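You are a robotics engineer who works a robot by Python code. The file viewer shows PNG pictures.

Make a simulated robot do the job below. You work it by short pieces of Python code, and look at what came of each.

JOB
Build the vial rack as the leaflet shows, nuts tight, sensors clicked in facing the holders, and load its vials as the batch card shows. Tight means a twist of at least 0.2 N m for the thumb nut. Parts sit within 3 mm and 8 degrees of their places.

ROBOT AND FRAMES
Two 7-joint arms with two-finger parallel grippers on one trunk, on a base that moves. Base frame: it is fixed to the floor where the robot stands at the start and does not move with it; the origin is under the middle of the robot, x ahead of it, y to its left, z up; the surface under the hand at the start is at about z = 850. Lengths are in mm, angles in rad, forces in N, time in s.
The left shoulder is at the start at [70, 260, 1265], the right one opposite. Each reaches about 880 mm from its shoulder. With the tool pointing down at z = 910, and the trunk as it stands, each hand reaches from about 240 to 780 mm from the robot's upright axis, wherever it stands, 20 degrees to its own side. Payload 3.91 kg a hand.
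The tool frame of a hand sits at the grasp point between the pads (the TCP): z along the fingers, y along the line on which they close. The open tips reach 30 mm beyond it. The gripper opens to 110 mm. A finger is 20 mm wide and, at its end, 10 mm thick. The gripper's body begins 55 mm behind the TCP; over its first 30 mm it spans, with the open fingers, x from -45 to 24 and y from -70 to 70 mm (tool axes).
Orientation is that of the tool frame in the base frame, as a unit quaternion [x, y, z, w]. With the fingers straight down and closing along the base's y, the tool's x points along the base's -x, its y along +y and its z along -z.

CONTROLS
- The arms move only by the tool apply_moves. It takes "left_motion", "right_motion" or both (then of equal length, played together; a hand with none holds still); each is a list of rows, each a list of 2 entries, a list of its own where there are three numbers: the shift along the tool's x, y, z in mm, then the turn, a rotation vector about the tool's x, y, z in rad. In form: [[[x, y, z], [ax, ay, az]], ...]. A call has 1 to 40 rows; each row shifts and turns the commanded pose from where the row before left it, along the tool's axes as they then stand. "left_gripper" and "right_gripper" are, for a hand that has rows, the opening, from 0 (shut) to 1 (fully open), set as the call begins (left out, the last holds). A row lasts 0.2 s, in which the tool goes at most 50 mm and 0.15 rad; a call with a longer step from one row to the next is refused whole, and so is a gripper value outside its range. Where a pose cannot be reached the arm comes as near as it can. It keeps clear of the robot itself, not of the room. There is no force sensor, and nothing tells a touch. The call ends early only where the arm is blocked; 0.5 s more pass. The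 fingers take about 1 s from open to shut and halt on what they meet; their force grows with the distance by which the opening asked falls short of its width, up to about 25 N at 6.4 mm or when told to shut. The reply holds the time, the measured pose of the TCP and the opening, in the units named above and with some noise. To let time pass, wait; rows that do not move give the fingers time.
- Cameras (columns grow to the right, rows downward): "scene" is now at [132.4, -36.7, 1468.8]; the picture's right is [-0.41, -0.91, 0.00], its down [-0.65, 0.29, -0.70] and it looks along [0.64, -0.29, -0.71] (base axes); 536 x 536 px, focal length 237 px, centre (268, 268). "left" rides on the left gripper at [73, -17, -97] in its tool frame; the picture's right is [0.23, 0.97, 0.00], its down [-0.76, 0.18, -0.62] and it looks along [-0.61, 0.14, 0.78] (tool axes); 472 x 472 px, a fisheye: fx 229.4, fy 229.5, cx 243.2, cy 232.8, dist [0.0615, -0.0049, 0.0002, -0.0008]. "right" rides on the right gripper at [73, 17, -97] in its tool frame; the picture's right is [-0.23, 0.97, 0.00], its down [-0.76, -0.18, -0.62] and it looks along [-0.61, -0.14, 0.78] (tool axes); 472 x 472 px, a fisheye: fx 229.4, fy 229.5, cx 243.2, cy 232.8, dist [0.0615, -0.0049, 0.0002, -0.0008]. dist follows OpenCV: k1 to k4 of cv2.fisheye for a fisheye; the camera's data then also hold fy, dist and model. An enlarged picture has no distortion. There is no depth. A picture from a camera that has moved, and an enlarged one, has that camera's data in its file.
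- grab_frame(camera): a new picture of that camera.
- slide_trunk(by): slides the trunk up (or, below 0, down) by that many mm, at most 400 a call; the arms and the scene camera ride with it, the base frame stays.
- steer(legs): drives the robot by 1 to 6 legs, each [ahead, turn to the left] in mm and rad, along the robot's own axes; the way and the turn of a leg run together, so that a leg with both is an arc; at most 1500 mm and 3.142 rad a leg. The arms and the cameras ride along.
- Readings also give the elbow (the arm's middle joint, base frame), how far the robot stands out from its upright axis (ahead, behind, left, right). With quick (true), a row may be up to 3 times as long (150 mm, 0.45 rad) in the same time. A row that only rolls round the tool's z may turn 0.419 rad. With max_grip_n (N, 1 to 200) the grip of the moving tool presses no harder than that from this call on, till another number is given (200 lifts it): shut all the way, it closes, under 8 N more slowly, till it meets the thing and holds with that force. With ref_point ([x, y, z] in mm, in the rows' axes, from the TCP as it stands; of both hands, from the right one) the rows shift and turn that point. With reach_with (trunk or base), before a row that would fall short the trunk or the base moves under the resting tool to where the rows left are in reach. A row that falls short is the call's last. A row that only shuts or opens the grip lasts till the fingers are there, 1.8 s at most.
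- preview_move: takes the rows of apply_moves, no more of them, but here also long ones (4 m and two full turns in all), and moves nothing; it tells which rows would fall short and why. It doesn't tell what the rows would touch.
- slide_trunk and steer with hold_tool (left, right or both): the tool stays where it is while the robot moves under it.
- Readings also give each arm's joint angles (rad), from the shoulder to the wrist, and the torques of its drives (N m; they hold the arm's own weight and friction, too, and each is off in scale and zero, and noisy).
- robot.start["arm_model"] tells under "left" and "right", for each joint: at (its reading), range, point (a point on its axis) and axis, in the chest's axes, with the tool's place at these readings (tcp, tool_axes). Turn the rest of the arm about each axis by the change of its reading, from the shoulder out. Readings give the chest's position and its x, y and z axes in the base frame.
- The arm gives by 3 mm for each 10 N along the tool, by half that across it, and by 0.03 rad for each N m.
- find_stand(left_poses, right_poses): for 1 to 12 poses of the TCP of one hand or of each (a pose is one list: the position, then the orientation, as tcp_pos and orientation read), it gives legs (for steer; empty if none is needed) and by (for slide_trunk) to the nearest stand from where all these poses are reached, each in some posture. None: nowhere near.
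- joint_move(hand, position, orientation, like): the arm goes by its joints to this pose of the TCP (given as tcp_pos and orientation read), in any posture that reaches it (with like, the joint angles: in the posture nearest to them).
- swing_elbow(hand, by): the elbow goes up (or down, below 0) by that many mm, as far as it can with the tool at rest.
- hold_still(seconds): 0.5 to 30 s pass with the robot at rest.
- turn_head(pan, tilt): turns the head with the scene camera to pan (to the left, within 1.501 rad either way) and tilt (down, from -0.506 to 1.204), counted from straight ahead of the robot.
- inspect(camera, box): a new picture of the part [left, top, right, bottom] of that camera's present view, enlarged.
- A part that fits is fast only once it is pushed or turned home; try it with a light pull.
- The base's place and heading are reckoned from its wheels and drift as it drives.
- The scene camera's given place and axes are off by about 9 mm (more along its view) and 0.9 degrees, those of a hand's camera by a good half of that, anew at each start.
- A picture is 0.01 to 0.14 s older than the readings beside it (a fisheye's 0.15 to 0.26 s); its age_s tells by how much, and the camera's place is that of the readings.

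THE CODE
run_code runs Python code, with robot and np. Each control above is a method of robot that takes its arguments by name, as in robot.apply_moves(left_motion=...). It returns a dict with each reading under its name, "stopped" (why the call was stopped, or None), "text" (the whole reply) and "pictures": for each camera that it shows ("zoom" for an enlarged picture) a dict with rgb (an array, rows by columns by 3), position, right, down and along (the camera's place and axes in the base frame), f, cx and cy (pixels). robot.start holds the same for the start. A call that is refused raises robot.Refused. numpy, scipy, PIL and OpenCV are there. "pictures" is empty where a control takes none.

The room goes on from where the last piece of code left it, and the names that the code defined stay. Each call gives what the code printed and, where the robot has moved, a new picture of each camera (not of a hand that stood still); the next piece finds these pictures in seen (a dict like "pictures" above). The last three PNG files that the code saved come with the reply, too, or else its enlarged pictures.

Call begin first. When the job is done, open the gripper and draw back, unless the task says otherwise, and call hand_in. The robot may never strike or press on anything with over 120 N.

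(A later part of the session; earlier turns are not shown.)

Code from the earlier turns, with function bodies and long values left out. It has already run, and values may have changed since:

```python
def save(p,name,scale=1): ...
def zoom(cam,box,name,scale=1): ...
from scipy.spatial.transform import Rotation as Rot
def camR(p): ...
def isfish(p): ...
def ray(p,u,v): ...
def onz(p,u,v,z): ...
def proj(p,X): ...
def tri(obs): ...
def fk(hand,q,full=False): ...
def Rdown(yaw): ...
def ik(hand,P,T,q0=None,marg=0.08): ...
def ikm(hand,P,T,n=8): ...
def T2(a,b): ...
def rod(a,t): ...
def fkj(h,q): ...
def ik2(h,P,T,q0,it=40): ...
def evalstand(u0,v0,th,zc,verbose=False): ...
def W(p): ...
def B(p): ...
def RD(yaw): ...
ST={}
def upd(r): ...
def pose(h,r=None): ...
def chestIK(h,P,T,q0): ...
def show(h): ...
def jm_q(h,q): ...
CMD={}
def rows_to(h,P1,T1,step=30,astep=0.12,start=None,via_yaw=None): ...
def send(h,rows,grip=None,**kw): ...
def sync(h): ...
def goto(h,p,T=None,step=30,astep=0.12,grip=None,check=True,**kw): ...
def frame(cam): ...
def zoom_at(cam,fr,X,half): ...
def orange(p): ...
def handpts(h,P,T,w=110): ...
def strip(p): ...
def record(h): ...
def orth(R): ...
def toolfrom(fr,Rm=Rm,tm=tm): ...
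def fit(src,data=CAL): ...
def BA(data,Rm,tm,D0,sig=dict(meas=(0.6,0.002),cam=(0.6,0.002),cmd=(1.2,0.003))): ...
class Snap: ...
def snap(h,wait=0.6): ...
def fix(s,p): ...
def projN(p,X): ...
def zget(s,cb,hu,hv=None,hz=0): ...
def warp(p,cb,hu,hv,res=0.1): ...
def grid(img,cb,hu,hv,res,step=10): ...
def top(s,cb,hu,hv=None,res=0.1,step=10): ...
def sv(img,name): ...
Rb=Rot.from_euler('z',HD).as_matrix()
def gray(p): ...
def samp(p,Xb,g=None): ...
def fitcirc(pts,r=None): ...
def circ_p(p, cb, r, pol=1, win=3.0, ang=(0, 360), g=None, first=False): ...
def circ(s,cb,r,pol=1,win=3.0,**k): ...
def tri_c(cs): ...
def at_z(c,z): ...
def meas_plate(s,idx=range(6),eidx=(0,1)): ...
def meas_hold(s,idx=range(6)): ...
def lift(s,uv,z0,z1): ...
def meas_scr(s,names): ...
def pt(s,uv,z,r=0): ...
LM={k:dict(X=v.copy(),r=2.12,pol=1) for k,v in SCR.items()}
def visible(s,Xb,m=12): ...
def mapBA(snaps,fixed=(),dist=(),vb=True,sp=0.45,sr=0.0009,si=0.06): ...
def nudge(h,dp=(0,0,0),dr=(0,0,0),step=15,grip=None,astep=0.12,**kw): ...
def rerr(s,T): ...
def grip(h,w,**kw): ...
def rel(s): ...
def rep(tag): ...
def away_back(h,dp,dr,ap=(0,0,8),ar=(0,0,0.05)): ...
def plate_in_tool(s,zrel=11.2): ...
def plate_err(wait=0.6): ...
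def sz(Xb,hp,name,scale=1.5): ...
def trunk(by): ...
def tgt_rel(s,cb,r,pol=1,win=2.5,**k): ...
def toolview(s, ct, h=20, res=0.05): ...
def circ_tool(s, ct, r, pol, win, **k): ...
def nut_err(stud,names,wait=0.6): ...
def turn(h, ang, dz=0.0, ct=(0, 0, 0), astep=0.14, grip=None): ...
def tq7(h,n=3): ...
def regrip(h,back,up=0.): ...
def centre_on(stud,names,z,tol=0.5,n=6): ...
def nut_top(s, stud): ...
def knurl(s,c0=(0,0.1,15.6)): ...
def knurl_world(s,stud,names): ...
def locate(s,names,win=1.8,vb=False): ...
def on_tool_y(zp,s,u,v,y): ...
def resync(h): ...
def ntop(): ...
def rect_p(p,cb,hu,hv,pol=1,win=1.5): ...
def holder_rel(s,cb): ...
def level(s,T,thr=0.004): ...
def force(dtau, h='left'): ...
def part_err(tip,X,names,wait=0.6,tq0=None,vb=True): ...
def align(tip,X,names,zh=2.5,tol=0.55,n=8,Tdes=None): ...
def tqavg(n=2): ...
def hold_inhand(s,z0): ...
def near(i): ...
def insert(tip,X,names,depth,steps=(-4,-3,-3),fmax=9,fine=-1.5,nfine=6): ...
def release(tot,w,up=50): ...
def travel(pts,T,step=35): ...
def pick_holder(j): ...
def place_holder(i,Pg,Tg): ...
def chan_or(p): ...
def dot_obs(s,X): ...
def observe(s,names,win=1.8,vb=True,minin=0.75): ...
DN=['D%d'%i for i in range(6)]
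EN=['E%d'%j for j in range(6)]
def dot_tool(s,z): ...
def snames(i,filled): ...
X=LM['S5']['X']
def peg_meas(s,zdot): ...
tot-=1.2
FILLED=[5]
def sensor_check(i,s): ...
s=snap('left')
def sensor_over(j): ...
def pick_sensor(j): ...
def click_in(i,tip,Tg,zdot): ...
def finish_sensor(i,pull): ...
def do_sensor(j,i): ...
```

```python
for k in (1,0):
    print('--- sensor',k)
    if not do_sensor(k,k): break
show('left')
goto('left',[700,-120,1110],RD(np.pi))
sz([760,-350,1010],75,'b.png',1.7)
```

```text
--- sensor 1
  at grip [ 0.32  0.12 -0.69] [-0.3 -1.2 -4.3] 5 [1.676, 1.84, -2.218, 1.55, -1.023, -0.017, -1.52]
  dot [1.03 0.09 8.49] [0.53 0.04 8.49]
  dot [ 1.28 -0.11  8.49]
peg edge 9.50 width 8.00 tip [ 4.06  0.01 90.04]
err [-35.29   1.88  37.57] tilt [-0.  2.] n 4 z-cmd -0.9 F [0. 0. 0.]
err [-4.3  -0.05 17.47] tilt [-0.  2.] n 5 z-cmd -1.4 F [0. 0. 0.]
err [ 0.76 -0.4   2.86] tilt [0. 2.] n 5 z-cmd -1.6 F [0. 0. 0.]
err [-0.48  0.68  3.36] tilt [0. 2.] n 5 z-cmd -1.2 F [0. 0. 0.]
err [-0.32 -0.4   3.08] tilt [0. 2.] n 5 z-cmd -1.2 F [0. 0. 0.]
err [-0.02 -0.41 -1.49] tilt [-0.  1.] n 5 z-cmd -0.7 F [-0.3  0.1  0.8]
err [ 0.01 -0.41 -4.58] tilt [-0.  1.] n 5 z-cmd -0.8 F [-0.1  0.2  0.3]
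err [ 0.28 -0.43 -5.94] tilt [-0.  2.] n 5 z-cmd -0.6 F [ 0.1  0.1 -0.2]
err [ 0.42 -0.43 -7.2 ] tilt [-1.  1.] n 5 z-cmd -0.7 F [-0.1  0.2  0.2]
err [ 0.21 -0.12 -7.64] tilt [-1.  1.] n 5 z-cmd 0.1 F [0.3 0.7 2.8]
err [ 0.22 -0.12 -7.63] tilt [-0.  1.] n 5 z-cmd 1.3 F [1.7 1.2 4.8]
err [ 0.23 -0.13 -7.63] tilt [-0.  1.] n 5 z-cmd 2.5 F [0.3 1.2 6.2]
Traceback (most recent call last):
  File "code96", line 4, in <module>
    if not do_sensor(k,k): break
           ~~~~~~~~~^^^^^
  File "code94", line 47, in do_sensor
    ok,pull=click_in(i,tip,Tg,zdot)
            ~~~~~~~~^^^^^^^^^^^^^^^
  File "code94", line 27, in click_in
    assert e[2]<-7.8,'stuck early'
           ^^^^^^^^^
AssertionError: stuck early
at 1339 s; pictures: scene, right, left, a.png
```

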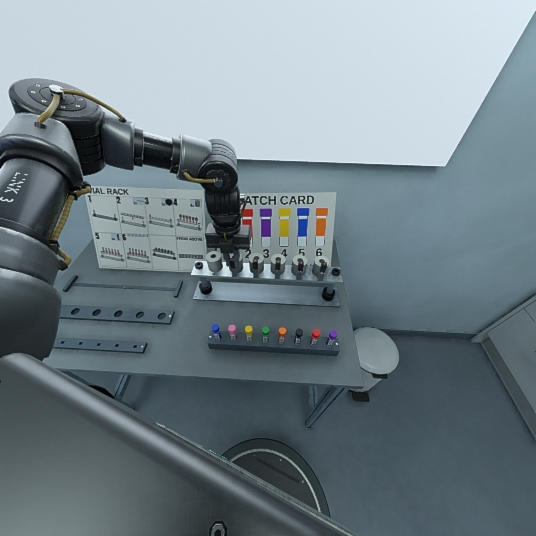

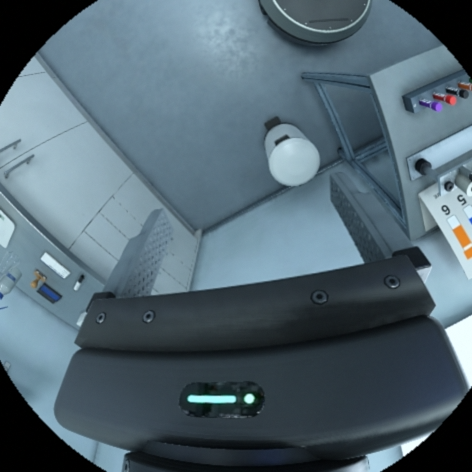

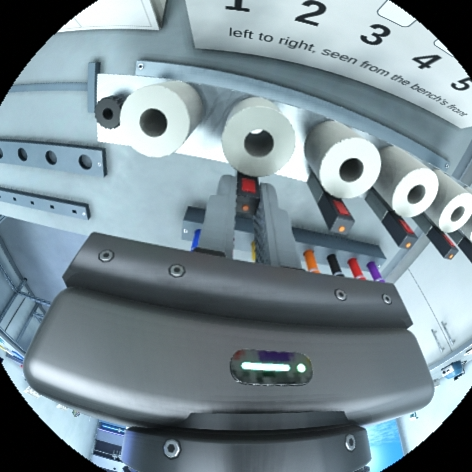

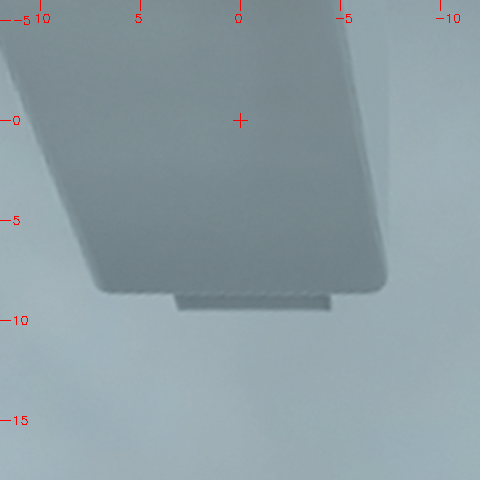

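```python
i=1; X=LM['S1']['X']; names=snames(i,FILLED)
tip=np.array([4.06-0.3-0.4,0.11,90.04+1.1]); zdot=9.6
s=snap('left'); locate(s,names); print('dot vs place',sensor_check(1,s),dot_tool(s,zdot))
dev=s.Pb[2]-s.cmd[0][2]; zc=-0.8
trunk(dev-zc); tq0=tqavg(); e,tilt,s=part_err(tip,X,names,0.5,tq0); zs=e[2]
for by in (0.6,0.5):
    trunk(by); e,tilt,s=part_err(tip,X,names,0.5,tq0); pull=zc-(s.Pb[2]-s.cmd[0][2])
    if e[2]>zs+0.25 or s.F[2]<-2.5: break
print(pull,e[2]-zs,sensor_check(1,s)); sz(X+[0,0,25],22,'b.png',1.3)
```

```text
dot vs place [ 0.   -0.09  0.  ] [0.58 0.06 9.6 ]
err [-0.16 -0.13 -8.74] tilt [-0.  1.] n 5 z-cmd -0.8 F [-0.1 -0.1 -0.3]
err [-0.16 -0.13 -8.74] tilt [-0.  1.] n 5 z-cmd -1.4 F [ 0.   0.  -0.1]
err [-0.16 -0.13 -8.73] tilt [0. 2.] n 5 z-cmd -1.9 F [ 1.5 -0.1 -1.5]
1.0957565992320724 0.008019727745022465 [-0.   -0.07  0.  ]
at 1344 s; pictures: scene, right, b.png
```

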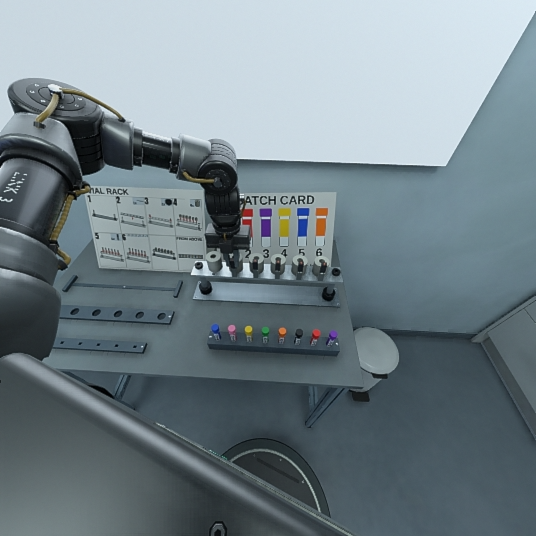

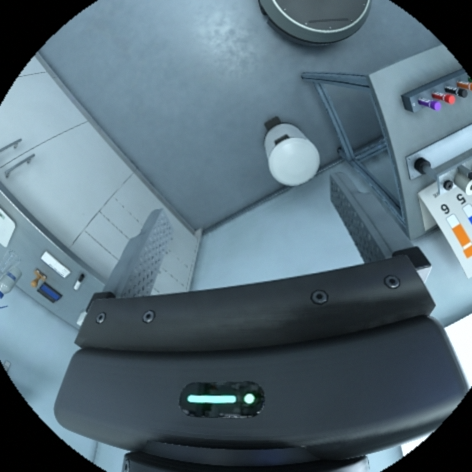

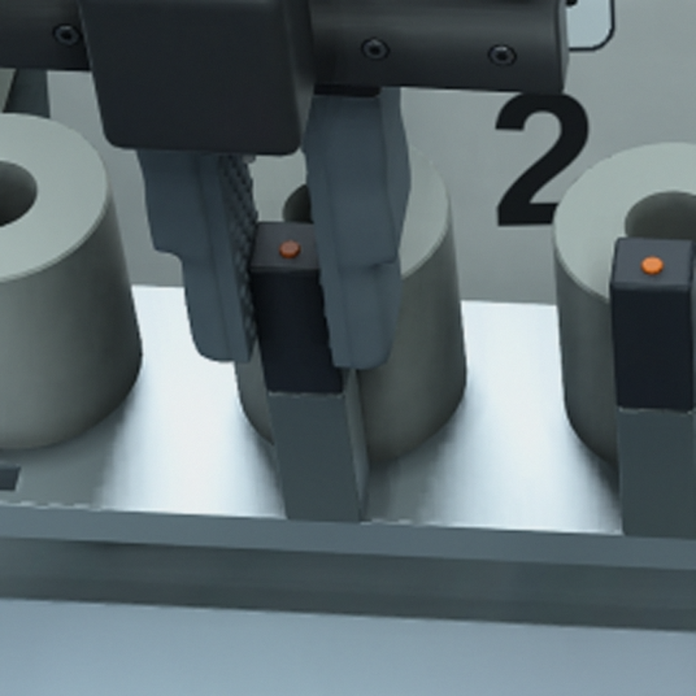

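```python
finish_sensor(1,pull)
j=i=0; D=LM['D0']['X']; X=LM['S0']['X']
travel([[705,-200,1110],[690,-90,1085],[655,0,1020],[600,D[1]*0.7,990]],RD(np.pi))
Tg,zdot,d0=pick_sensor(j)
travel([[615,D[1]-20,970],[660,60,1000],[690,-70,1085],[700,X[1]+20,1105],[714,X[1],1105]],Tg)
s=resync('left'); d1=dot_tool(s,zdot); print('  dot',d1)
if d1[0]-d0[0]>0.3: zdot+=(d1[0]-d0[0])/0.637; print('slipped, zdot',zdot)
tip,wd=peg_meas(s,zdot); sv(toolview(s,[6,0,zdot+72.5],12,0.05),'a.png')
assert abs(wd-8.05)<0.35 and abs(tip[0]-d0[0]-2.8)<0.9 and abs(tip[1])<0.9
tip=tip+[-0.2,0.05,0]
e,tilt,s=part_err(tip,X,snames(i,FILLED))
nudge('left',[-e[0]-4,-e[1],18-e[2]],level(s,Tg,0.003),step=12)
ok,pull=click_in(i,tip,Tg,zdot)
if ok:
    finish_sensor(i,pull); goto('left',[700,-120,1110],RD(np.pi))
sz([760,-350,1010],75,'b.png',1.7)
```

```text
dot vs place [ 0.11 -0.03  0.  ]
  at grip [-0.3  -0.41  0.55] [ 0.4 -1.3 -1.1] 5 [1.695, 1.815, -2.251, 1.325, -1.018, 0.099, -1.682]
  dot [ 0.76 -0.26  8.69] [1.01 0.11 8.69]
  dot [1.02 0.08 8.69]
peg edge 9.44 width 8.06 tip [ 4.   -0.12 90.24]
err [-32.68   3.21  37.3 ] tilt [-1.  1.] n 3 z-cmd -0.4 F [0. 0. 0.]
err [-5.19 -1.84 15.55] tilt [-0. -0.] n 4 z-cmd -2.8 F [0. 0. 0.]
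err [-1.33  0.1   4.57] tilt [-0. -0.] n 4 z-cmd -1.3 F [0. 0. 0.]
err [-0.25  0.    3.07] tilt [-0. -0.] n 4 z-cmd -1.5 F [0. 0. 0.]
err [-0.04  0.16 -2.06] tilt [-0.  0.] n 4 z-cmd -1.6 F [0.  0.1 0.5]
err [-0.2  -0.14 -4.98] tilt [-0.  0.] n 4 z-cmd -1.5 F [0.  0.1 0.1]
err [-0.23 -0.05 -6.41] tilt [-0.  0.] n 4 z-cmd -1.4 F [-0.2 -0.   0.1]
err [ 0.03 -0.09 -7.75] tilt [-0.  0.] n 4 z-cmd -1.6 F [-0.1  0.  -0.2]
err [-0.05  0.04 -8.62] tilt [-0.  1.] n 4 z-cmd -1.2 F [0.4 1.  1.3]
err [-0.06  0.05 -8.61] tilt [-0.  1.] n 4 z-cmd -0.0 F [0.1 0.9 3. ]
err [-0.05  0.06 -8.62] tilt [-0.  1.] n 4 z-cmd 1.2 F [0.5 1.  4.4]
err [-0.04  0.06 -8.62] tilt [-0.  2.] n 4 z-cmd 2.4 F [0.1 1.8 7.9]
err [-0.06  0.07 -8.61] tilt [-0. -0.] n 4 z-cmd -1.5 F [-0.4  0.3  0.4]
err [-0.05  0.07 -8.62] tilt [0. 1.] n 4 z-cmd -2.1 F [ 1.4  0.2 -0.9]
err [-0.05  0.07 -8.62] tilt [0. 1.] n 4 z-cmd -2.6 F [ 1.3  0.1 -1.4]
  LATCHED pull 1.10 mm, 1.4 N, rose 0.00 [1.02 0.05 8.69]
  dot vs place [0.08 0.04 0.  ]
at 1394 s; pictures: scene, left, a.png, b.png
```

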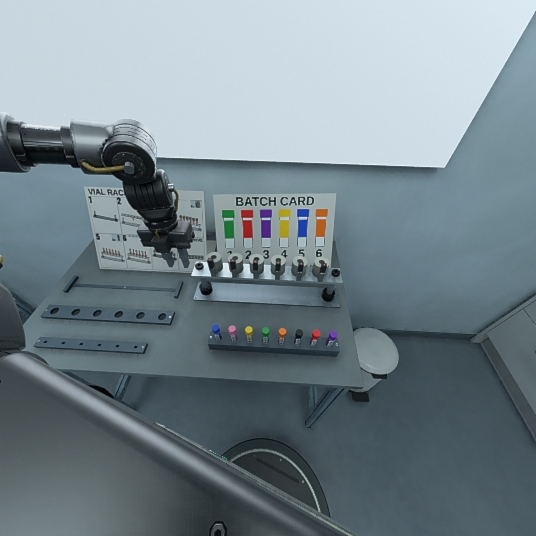

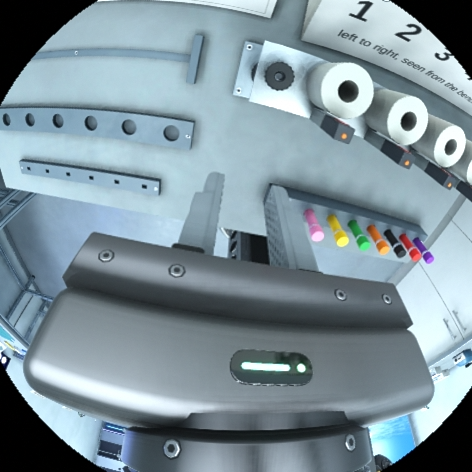

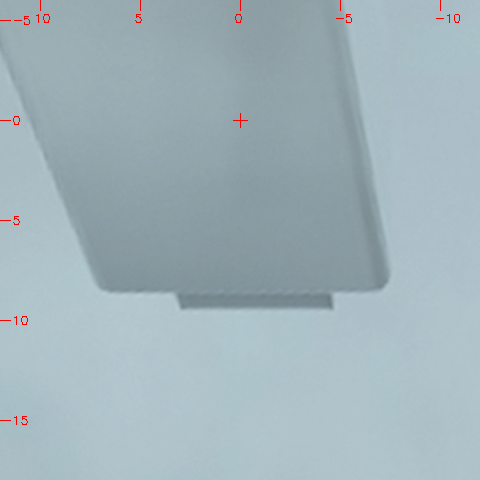

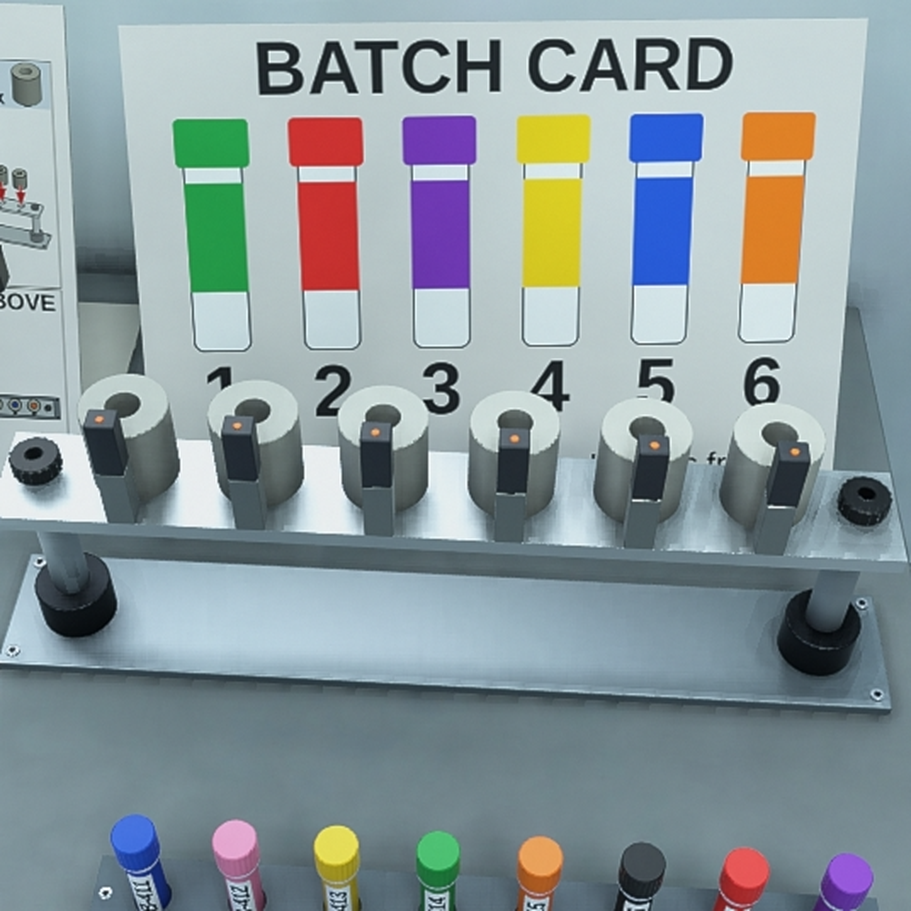

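```python
VN=['blue','pink','yellow','green','orange','black','red','purple']
VX={n:np.array([588.2,-220-45.0*k,953.]) for k,n in enumerate(VN)}
def cap_obs(s,X,r=10.3):
    p=fix(s,zget(s,X,17)); return circ_p(p,X,r,-1,2.2,g=p['rgb'].astype(np.float32).sum(-1)/3)
goto('left',[640,-280,1060],RD(np.pi),grip=0.3); goto('left',[590,-355,1010],RD(np.pi)); show('left')
sV=snap('left'); oV={}
for n in VN:
    if visible(sV,VX[n]): c=oV[n]=cap_obs(sV,VX[n]); print(n,c['c']-VX[n],round(c['r'],2),round(c['inl'],2))
sv(top(sV,VX['green'],25,60,0.1,5),'a.png'); save(zget(sV,VX['green']-[0,0,35],16,16,45),'b.png',1.6)
goto('left',[600,-420,1010],RD(1.5*np.pi)); show('left')
sW=snap('left')
for n in VN:
    if visible(sW,VX[n]):
        c=cap_obs(sW,VX[n]); print(n,c['c']-VX[n],round(c['r'],2),round(c['inl'],2), tri_c([c,oV[n]]) if n in oV else '')
```

```text
left bench [ 587.15 -353.09 1008.3 ] ypr [3.141, 0.002, -0.0] w 32.5 q [ 1.66  0.37 -2.03  2.12 -1.16 -0.15  0.47] t 1397.7
blue [-0.04  1.68  0.  ] 9.35 0.73
pink [0.33 0.12 0.  ] 9.9 0.83
yellow [ 0.38 -0.81  0.  ] 9.79 0.73
green [-0.02 -2.24  0.  ] 9.35 0.96
orange [-1.18 -2.04  0.  ] 11.11 0.3
black [ 1.01 -1.7   0.  ] 10.01 0.32
red [ 0.4  -0.13  0.  ] 10.48 0.29
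purple [ 1.61 -0.37  0.  ] 9.56 0.31
left bench [ 598.99 -420.89 1008.7 ] ypr [-1.574, 0.004, 0.005] w 32.5 q [ 1.61  0.23 -1.94  1.91 -1.23 -0.08  2.  ] t 1401.7
yellow [-0.2 -1.3  0. ] 9.88 0.87 (array([ 588.03, -310.8 ,  951.66]), [array([ 588.06, -310.99,    9.97]), array([ 587.98, -310.61,    9.87])])
green [ 0.1  -1.94  0.  ] 9.57 0.61 (array([ 588.31, -357.06,  953.32]), [array([ 588.28, -356.92,    9.56]), array([ 588.33, -357.19,    9.33])])
orange [ 0.27 -0.57  0.  ] 11.93 0.3 (array([ 588.42, -400.14,  956.12]), [array([ 588.32, -399.55,   11.7 ]), array([ 588.44, -400.75,   10.89])])
black [-0.21 -0.46  0.  ] 9.97 0.31 (array([ 588.2 , -447.62,  950.6 ]), [array([ 588.1 , -446.91,   10.12]), array([ 588.15, -448.36,   10.16])])
red [-1.19 -0.42  0.  ] 11.06 0.19 (array([ 587.14, -493.31,  949.72]), [array([ 587.14, -493.34,   11.29]), array([ 587.14, -493.29,   10.69])])
purple [0.01 0.28 0.  ] 10.59 0.31 (array([ 588.41, -539.08,  949.64]), [array([ 588.37, -538.63,   10.82]), array([ 588.34, -539.55,    9.76])])
at 1402 s; pictures: scene, left, a.png, b.png
```

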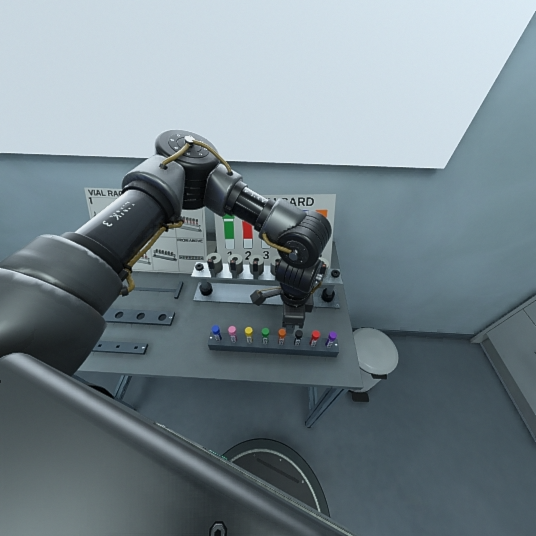

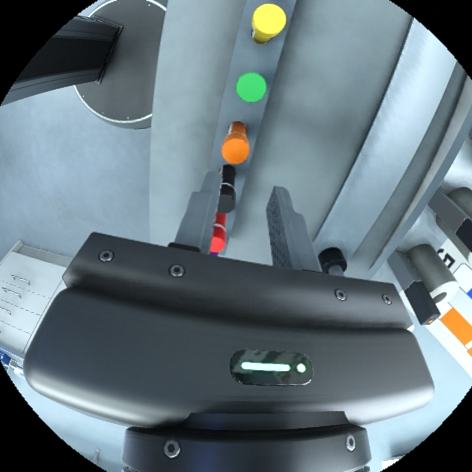

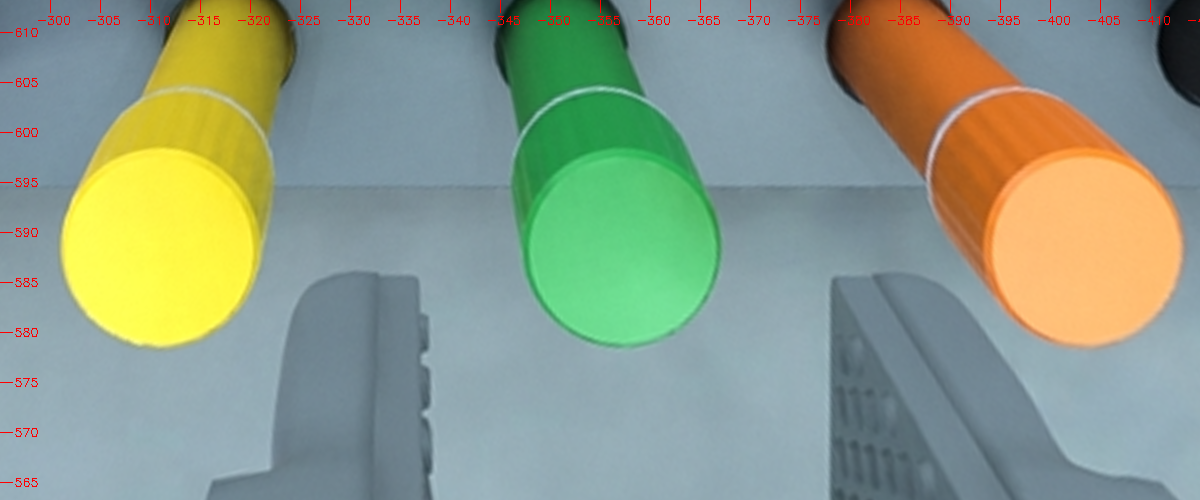

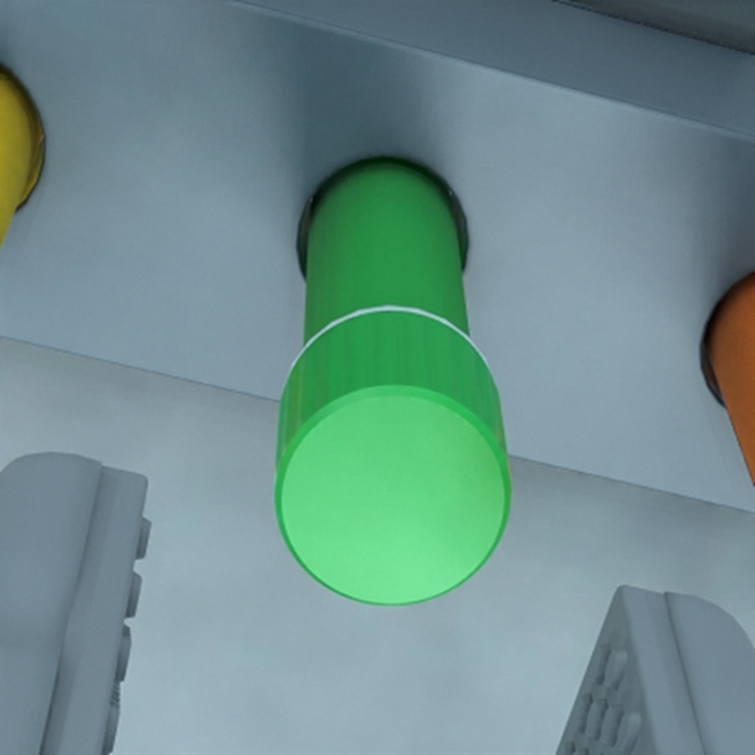

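```python
VX={n:np.array([588.2,-219-46.0*k,952.2]) for k,n in enumerate(VN)}
def cap_obs(s,X):
    p=fix(s,zget(s,X,15)); a=p['rgb'].astype(np.float32); sat=a.max(-1)-a.min(-1)
    c=circ_p(p,X,9.4,-1,2.0,g=a.sum(-1)/3)
    c2=circ_p(p,X,9.9,-1,2.5,ang=(100,260),g=sat)   # far outline of the cap against the grey bench
    return c,c2
def pick_vial(n):
    X=VX[n]
    goto('left',X+[0,0,58],RD(np.pi),grip=0.3); s=resync('left')
    c,c2=cap_obs(s,X); print(' ',n,c['c']-X,round(c['r'],2),round(c['inl'],2),'|',c2['c']-X,round(c2['r'],2),round(c2['inl'],2))
    px=projN(fix(s,s.fr),W(X)).astype(int); print('  colour',s.fr['rgb'][px[1],px[0]])
    d=X-B(s.P); nudge('left',d+[0,0,17],level(s,RD(np.pi),0.003),step=10)
    for it in range(6):
        s=snap('left'); c,c2=cap_obs(s,X); cc=c if (c['inl']>0.7 and abs(c['r']-9.4)<0.25) else c2
        d=cc['c']-B(s.P)+[0,0,16]; print('  at grip',d,'|',c['c']-X,round(c['r'],2),round(c['inl'],2),'|',c2['c']-X,round(c2['r'],2),round(c2['inl'],2))
        assert np.linalg.norm(d)<7
        if abs(d[0])<1.0 and abs(d[1])<0.7 and abs(d[2])<1.3: break
        nudge('left',0.75*d)
    w=grip('left',0,max_grip_n=12); upd(robot.hold_still(seconds=0.6)); w=ST['left_gripper_width']; print('  width',w); assert 17<w<21.5
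    s=snap('left'); Tg=s.T.copy(); ztop=B(s.P)[2]-X[2]
    trunk(6); trunk(44)
    return Tg,ztop
goto('left',[590,-380,1012],RD(np.pi))
Tg,ztop=pick_vial('green'); print(ztop,ST['chest position'])
nudge('left',[10,0,25],step=15)
goto('left',[660,-340,1110],Tg); s=resync('left')
sv(np.hstack([toolview(s,[0,0,ztop],16,0.05),toolview(s,[0,0,ztop+95],16,0.05)]),'a.png')
sz(B(s.P)-[0,0,65],28,'b.png',1.5)
```

```text
green [-0.59  0.29  0.  ] 9.39 0.97 | [-0.29  0.37  0.  ] 9.94 1.0
  colour [ 89 195 123]
  at grip [-2.21 -1.94  0.83] | [-0.02 -0.58  0.  ] 9.34 0.7 | [ 0.32 -0.46  0.  ] 9.83 1.0
  at grip [-2.01  0.45 -1.24] | [-0.62 -1.17  0.  ] 9.4 0.72 | [-0.28 -1.07  0.  ] 9.9 1.0
  at grip [0.05 0.02 0.13] | [-0.81  0.04  0.  ] 9.39 0.72 | [-0.51  0.15  0.  ] 9.86 1.0
  width 19.2
16.557965776602032 [43.1, -393.2, 1395.2]
at 1419 s; pictures: scene, right, left, a.png, b.png
```

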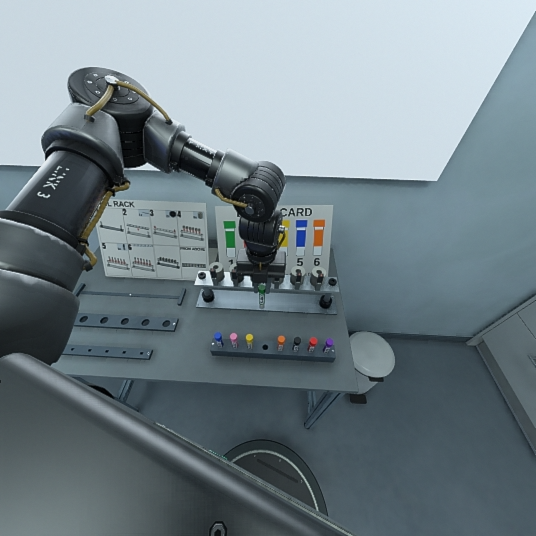

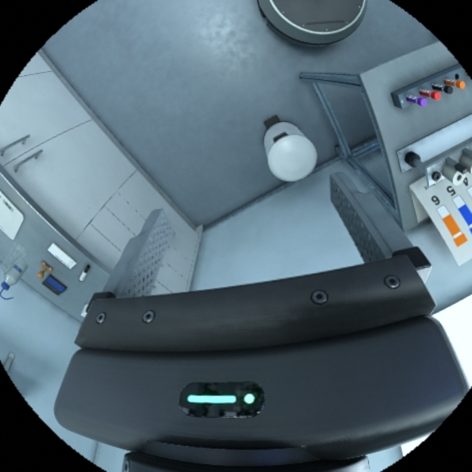

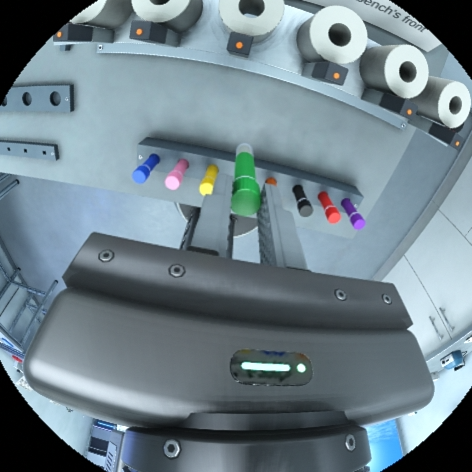

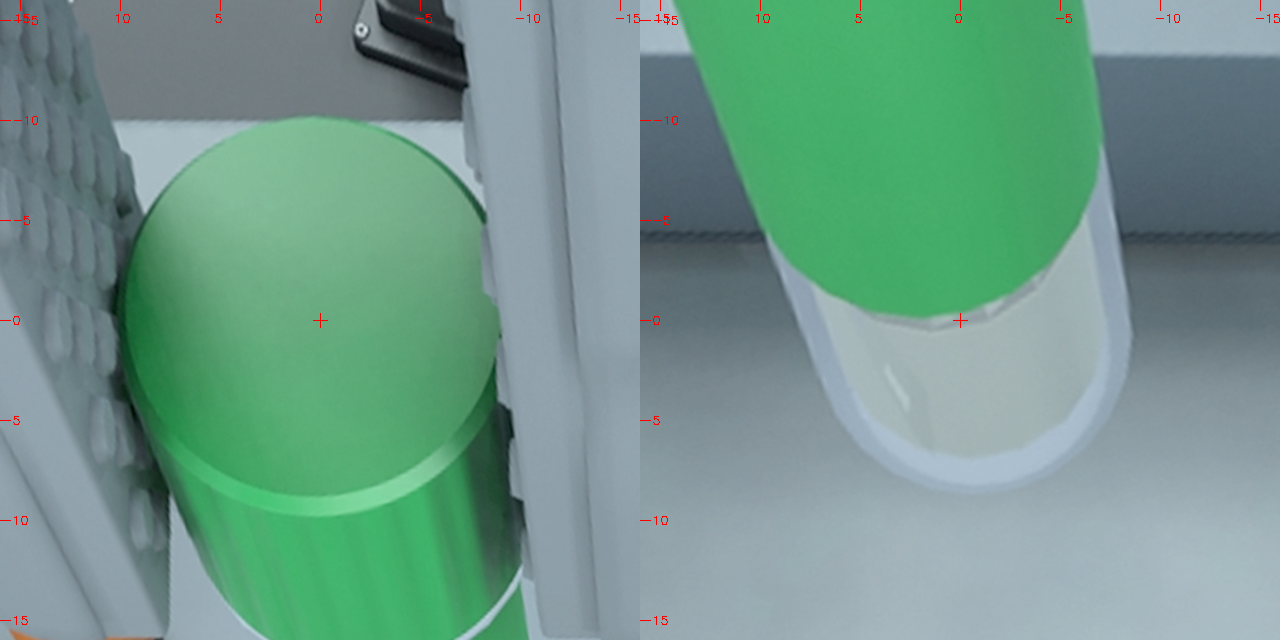

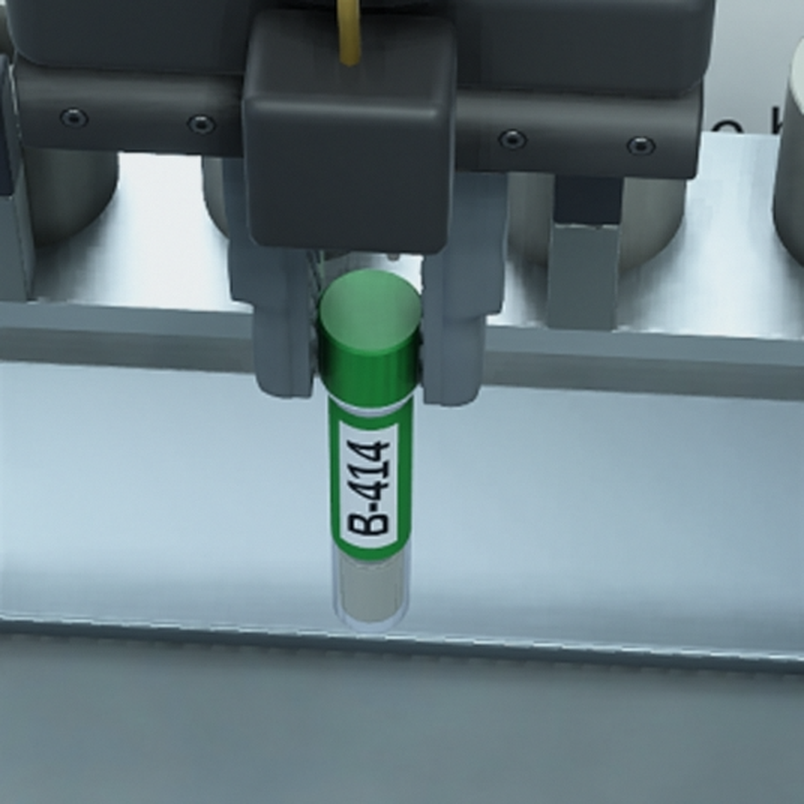

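```python
def vial_inhand(s,ztop):
    Pb=B(s.P);Tb=Rb.T@s.T; v=Snap(); v.h=s.h; v.P=np.zeros(3); v.T=Rb
    p=fix(v,zget(s,Pb+Tb@np.array([0,0,ztop]),15)); a=p['rgb'].astype(np.float32)
    ct=circ_p(p,[0,0,ztop],9.9,-1,2.5,ang=(125,235),g=a.max(-1)-a.min(-1)); t,_,_=fitcirc(ct['pts'],9.9); t=t+[0.35,-0.08]
    p=fix(v,zget(s,Pb+Tb@np.array([2,0,ztop+72]),13)); a=p['rgb'].astype(np.float32)
    cl=circ_p(p,[0,0,ztop+72],8.1,-1,3,ang=(-80,55),g=a.max(-1)-a.min(-1)); l,_,_=fitcirc(cl['pts'],8.1)
    print('  cap',t,round(ct['inl'],2),'label',l,round(cl['r'],2),round(cl['inl'],2)); return t,l
t,l=vial_inhand(s,ztop)
def vnames(i): return ['C%d'%j for j in range(6) if abs(j-i)<=2 and j not in LOADED]+['G%d'%j for j in range(6) if abs(j-i)<=2 and j!=i]+(['RB'] if i>=4 else ['LB'] if i<=1 else [])
for j in range(6): LM['G%d'%j]=dict(X=LM['S%d'%j]['X']+[-2.9,0,72.9],r=2.0,pol=-1,dot=True)
LOADED=[]
i=0; X=LM['C0']['X']+[0,0,0.8]; tip=np.array([-0.6,-0.2,ztop+100])
travel([[690,-260,1185],[784,X[1],1185]],Tg); show('left')
s=resync('left'); t,l=vial_inhand(s,ztop)
e,tilt,s=align(tip,X,vnames(0),zh=4,Tdes=Tg,tol=0.6); print(list(s.obs)); show('left')
sz(X+[0,0,25],25,'b.png',1.5); save(zget(s,X+[0,0,5],18),'a.png',1.6)
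```

```text
cap [0.07 0.13] 0.98 label [-0.52 -0.15] 8.04 1.0
left bench [ 781.09 -180.1  1187.3 ] ypr [3.141, 0.0, 0.0] w 19.2 q [ 2.05  0.77 -2.21  1.69 -1.24  0.3  -0.37] t 1421.6
  cap [0.11 0.11] 0.7 label [-0.51 -0.13] 8.05 1.0
err [-4.23  5.44 42.16] tilt [ 1. -2.] n 6 z-cmd -0.3 F [0. 0. 0.]
err [ 3.29 -2.29  4.22] tilt [ 1. -2.] n 4 z-cmd -0.0 F [0. 0. 0.]
err [ 0.43 -0.14  4.06] tilt [ 1. -2.] n 5 z-cmd -0.0 F [0. 0. 0.]
['C1', 'C2', 'G1', 'G2', 'LB']
left bench [ 785.19 -184.05 1147.7 ] ypr [3.141, -0.002, 0.0] w 19.2 q [ 1.96  0.75 -2.21  1.66 -1.18  0.25 -0.37] t 1425.9
at 1426 s; pictures: scene, left, b.png, a.png
```

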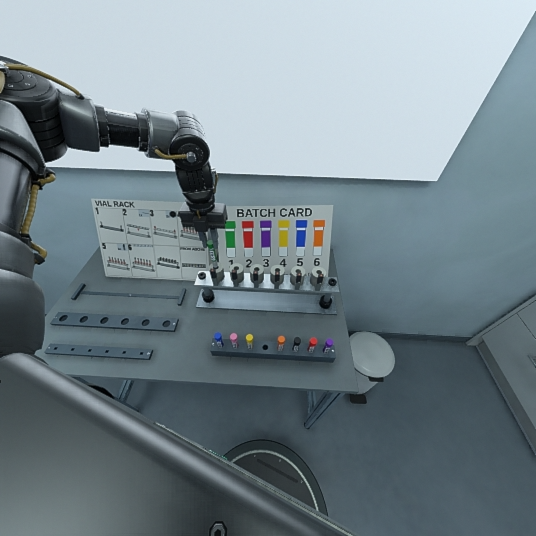

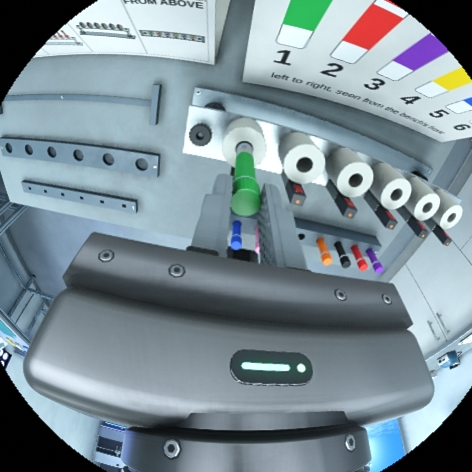

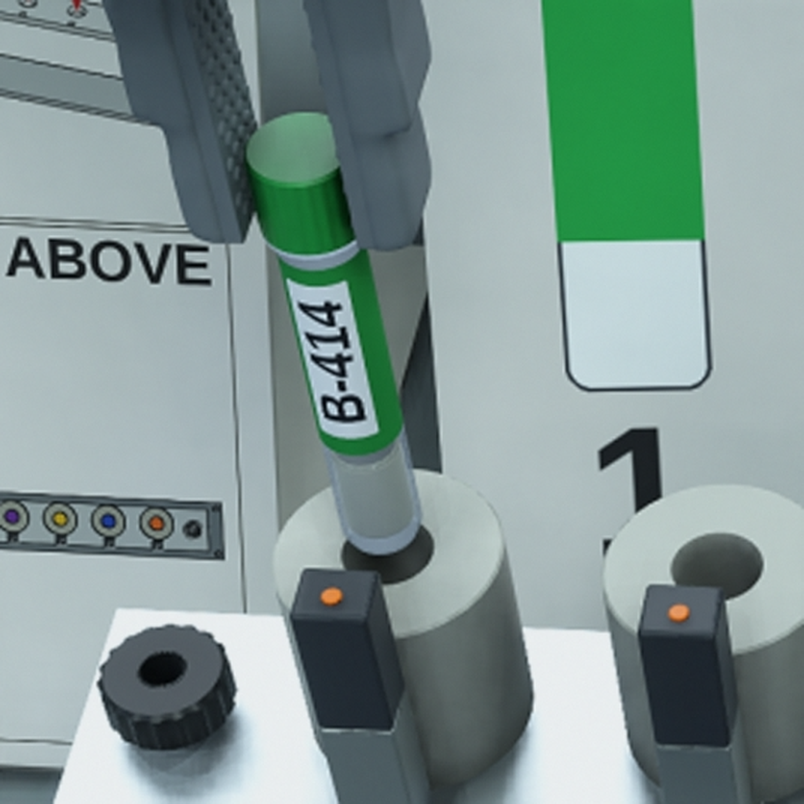

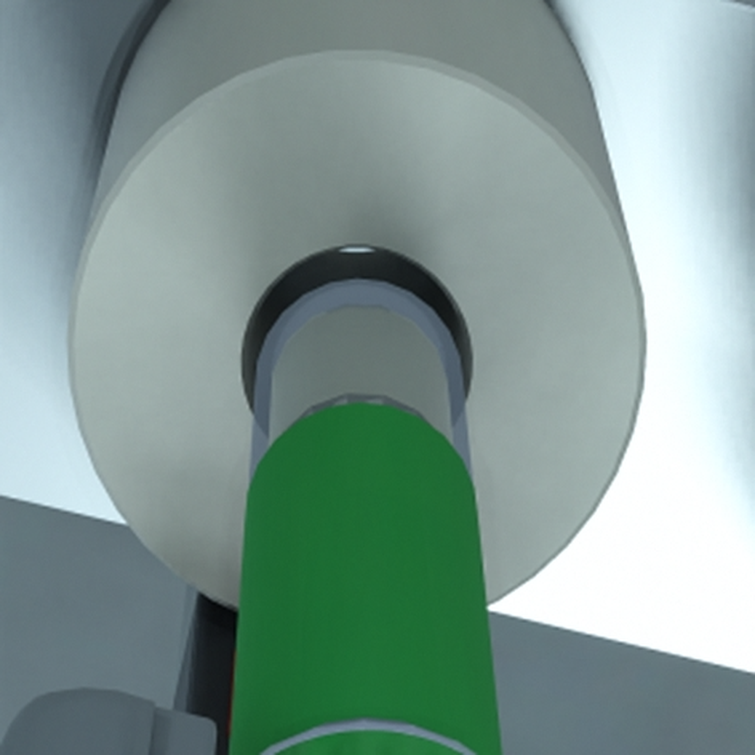

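```python
def lower_vial(i,tip,e):
    X=LM['C%d'%i]['X']+[0,0,0.8]; names=vnames(i); tq0=tqavg(); zc=None
    for by in [-e[2]-3,-5,-12,-25,-20,-11]+[-1.6]*8:
        trunk(by); e,tilt,s=part_err(tip,X,names,0.5,tq0); dev=s.Pb[2]-s.cmd[0][2]
        zc=dev if zc is None else zc
        if s.F[2]>2.3 or dev-zc>2.0: break
    return e,s,dev-zc
e,s,ov=lower_vial(0,tip,e); print(ov,ST['chest position']); vial_inhand(s,ztop)
sz(X+[0,0,10],22,'b.png',1.5)
```

```text
err [ 0.59 -0.16 -2.81] tilt [ 1. -1.] n 5 z-cmd 0.2 F [-0.  0. -0.]
err [-0.03 -0.4  -8.15] tilt [ 1. -2.] n 5 z-cmd -0.2 F [ 0.1 -0.  -0.3]
err [  0.47  -0.6  -20.31] tilt [ 1. -2.] n 5 z-cmd -0.3 F [-0.2  0.2  0.2]
err [  0.38  -0.45 -45.18] tilt [ 1. -2.] n 4 z-cmd -0.2 F [-0.2  0.2  0.2]
err [  0.19  -0.45 -64.84] tilt [ 1. -2.] n 4 z-cmd 0.1 F [-0.1  0.4  0.5]
err [  0.36  -0.44 -75.65] tilt [ 1. -1.] n 4 z-cmd 0.3 F [-0.3  0.2 -0.3]
err [  0.47  -0.43 -77.84] tilt [ 1. -1.] n 4 z-cmd -0.3 F [-0.3  0.3  0.5]
err [  0.48  -0.42 -79.  ] tilt [ 1. -1.] n 4 z-cmd 0.2 F [-0.4  0.2  0.1]
err [  0.49  -0.4  -80.47] tilt [ 1. -1.] n 4 z-cmd 0.3 F [-0.4  0.2  0.1]
err [  0.46  -0.41 -82.93] tilt [ 1. -1.] n 4 z-cmd -0.6 F [-0.4  0.2 -0.2]
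err [  0.41  -0.36 -84.06] tilt [ 1. -1.] n 4 z-cmd -0.1 F [-0.5  0.3 -0.3]
err [  0.36  -0.34 -84.15] tilt [ 1. -0.] n 4 z-cmd 1.4 F [-0.4  0.7  1.9]
err [  0.52  -0.36 -84.17] tilt [2. 1.] n 4 z-cmd 3.0 F [0.3 1.2 5.9]
2.8435903924046215 [42.3, -392.6, 1305.0]
  cap [0.03 0.11] 1.0 label [ 2.1  -1.65] 6.0 0.28
at 1444 s; pictures: scene, right, left, b.png
```

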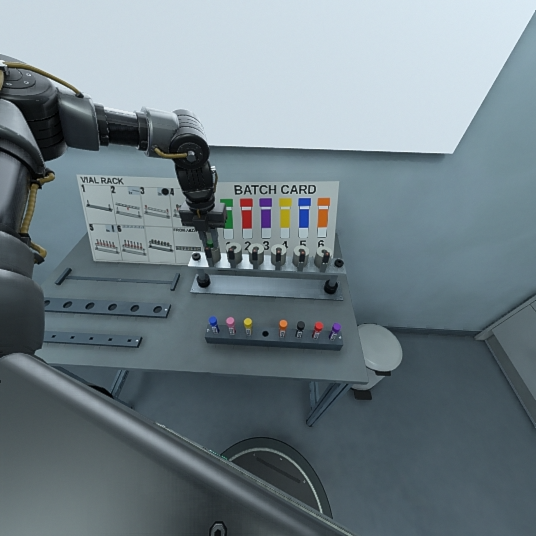

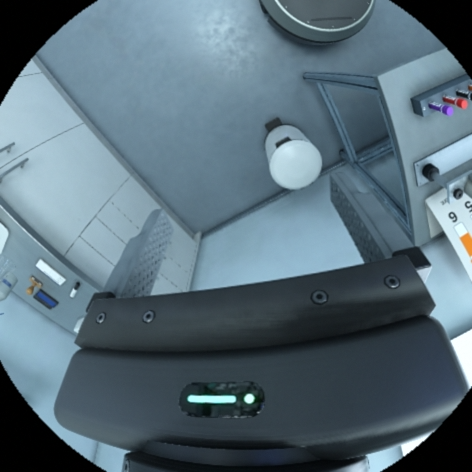

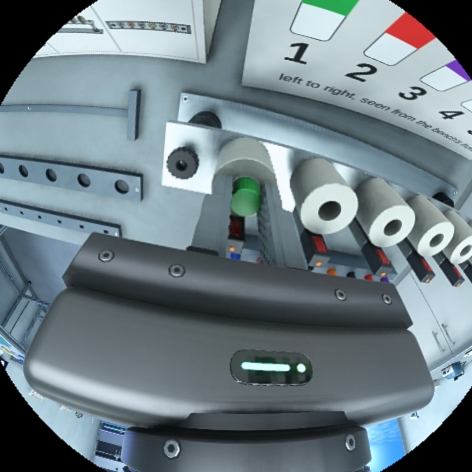

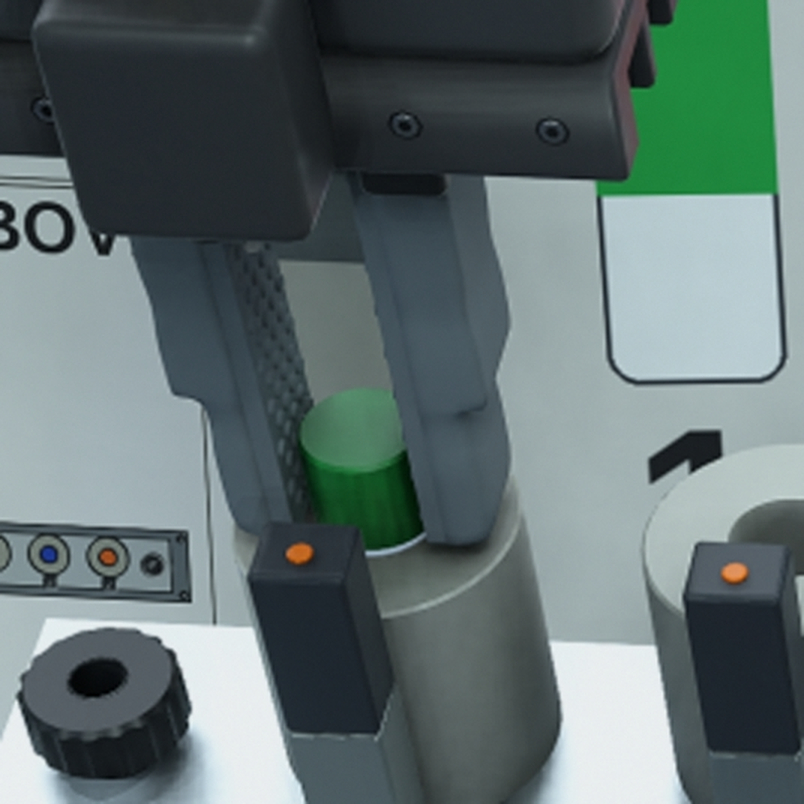

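```python
def finish_vial(i,ov):
    trunk(ov); grip('left',33); trunk(1352-ST['chest position'][2]); LOADED.append(i); s=resync('left')
def do_vial(n,i):
    P=B(CMD['left'][0]); assert P[2]>1095
    travel([[690,(P[1]*2+VX[n][1])/3,1100],[620,VX[n][1],1040]],RD(np.pi))
    Tg,ztop=pick_vial(n)
    nudge('left',[10,0,25],step=15)
    X=LM['C%d'%i]['X']+[0,0,0.8]
    travel([[660,(VX[n][1]*2+X[1])/3,1110],[700,(VX[n][1]+2*X[1])/3,1185]],Tg); s=resync('left'); t,l=vial_inhand(s,ztop)
    assert np.abs(l-t-[-0.6,-0.25]).max()<1.0,'vial tilted in the grip'
    tip=np.r_[l+(l-t-[-0.6,-0.25])*0.4,ztop+100]
    goto('left',[X[0],X[1],1185],Tg)
    e,tilt,s=align(tip,X,vnames(i),zh=4,Tdes=Tg,tol=0.65); assert np.hypot(*e[:2])<1.1 and len(s.obs)>=2
    e,s,ov=lower_vial(i,tip,e); globals().update(tip=tip,Tg=Tg,ztop=ztop,ov=ov)
    assert e[2]<-83,'stopped early'
    finish_vial(i,ov)
finish_vial(0,ov); show('left')
do_vial('red',1); show('left'); sz([770,-230,1030],35,'b.png',1.3)
```

```text
left bench [ 783.92 -187.31 1104.3 ] ypr [-3.14, -0.002, -0.002] w 32.9 q [ 1.97  0.75 -2.22  1.66 -1.18  0.26 -0.36] t 1446.8
  red [-0.02 -0.53  0.  ] 9.39 1.0 | [ 0.27 -0.45  0.  ] 9.91 1.0
  colour [255 126 126]
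  at grip [-0.03 -0.47  0.3 ] | [-0.76 -0.69  0.  ] 9.74 0.56 | [-0.99 -0.66  0.  ] 9.84 1.0
  width 19.1
  cap [ 0.18 -0.02] 1.0 label [-0.43  0.24] 8.01 1.0
err [ 0.71  1.1  42.09] tilt [1. 3.] n 6 z-cmd 0.6 F [0. 0. 0.]
err [-0.74 -0.43  3.86] tilt [1. 3.] n 6 z-cmd 0.5 F [0. 0. 0.]
err [0.34 0.75 4.67] tilt [1. 3.] n 6 z-cmd 1.2 F [0. 0. 0.]
err [-0.38 -0.44  4.38] tilt [1. 3.] n 6 z-cmd 1.4 F [0. 0. 0.]
err [-0.34 -0.69 -2.61] tilt [1. 3.] n 6 z-cmd 1.8 F [-0.  -0.   0.3]
err [-0.45 -0.58 -8.39] tilt [1. 3.] n 6 z-cmd 1.0 F [ 0.1 -0.   0.3]
err [ -0.88   0.04 -20.07] tilt [1. 3.] n 6 z-cmd 1.3 F [ 0.  -0.  -0.2]
err [ -0.84  -0.02 -45.39] tilt [1. 3.] n 6 z-cmd 1.0 F [-0.1  0.1 -0. ]
err [ -0.7   -0.2  -65.28] tilt [1. 2.] n 6 z-cmd 1.1 F [-0.1  0.1  0.3]
err [ -0.58  -0.29 -76.07] tilt [1. 3.] n 6 z-cmd 1.3 F [ 0.1  0.  -0.2]
err [ -0.56  -0.34 -77.55] tilt [1. 3.] n 6 z-cmd 1.4 F [ 0.1 -0.  -0.1]
err [ -0.47  -0.5  -79.56] tilt [1. 3.] n 6 z-cmd 1.0 F [ 0.1 -0.1 -0.3]
err [ -0.28  -0.58 -80.6 ] tilt [1. 3.] n 6 z-cmd 1.6 F [0.  0.1 0.2]
err [ -0.43  -0.7  -82.46] tilt [1. 3.] n 6 z-cmd 1.3 F [0.1 0.  0. ]
err [ -1.03  -0.56 -83.29] tilt [1. 3.] n 6 z-cmd 2.1 F [-0.4 -0.1  2.4]
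left bench [ 783.1  -251.36 1097.6 ] ypr [-3.14, 0.002, -0.0] w 33.2 q [ 1.92  0.61 -2.19  1.62 -1.14  0.27 -0.25] t 1488.1
at 1488 s; pictures: scene, right, left, b.png
```

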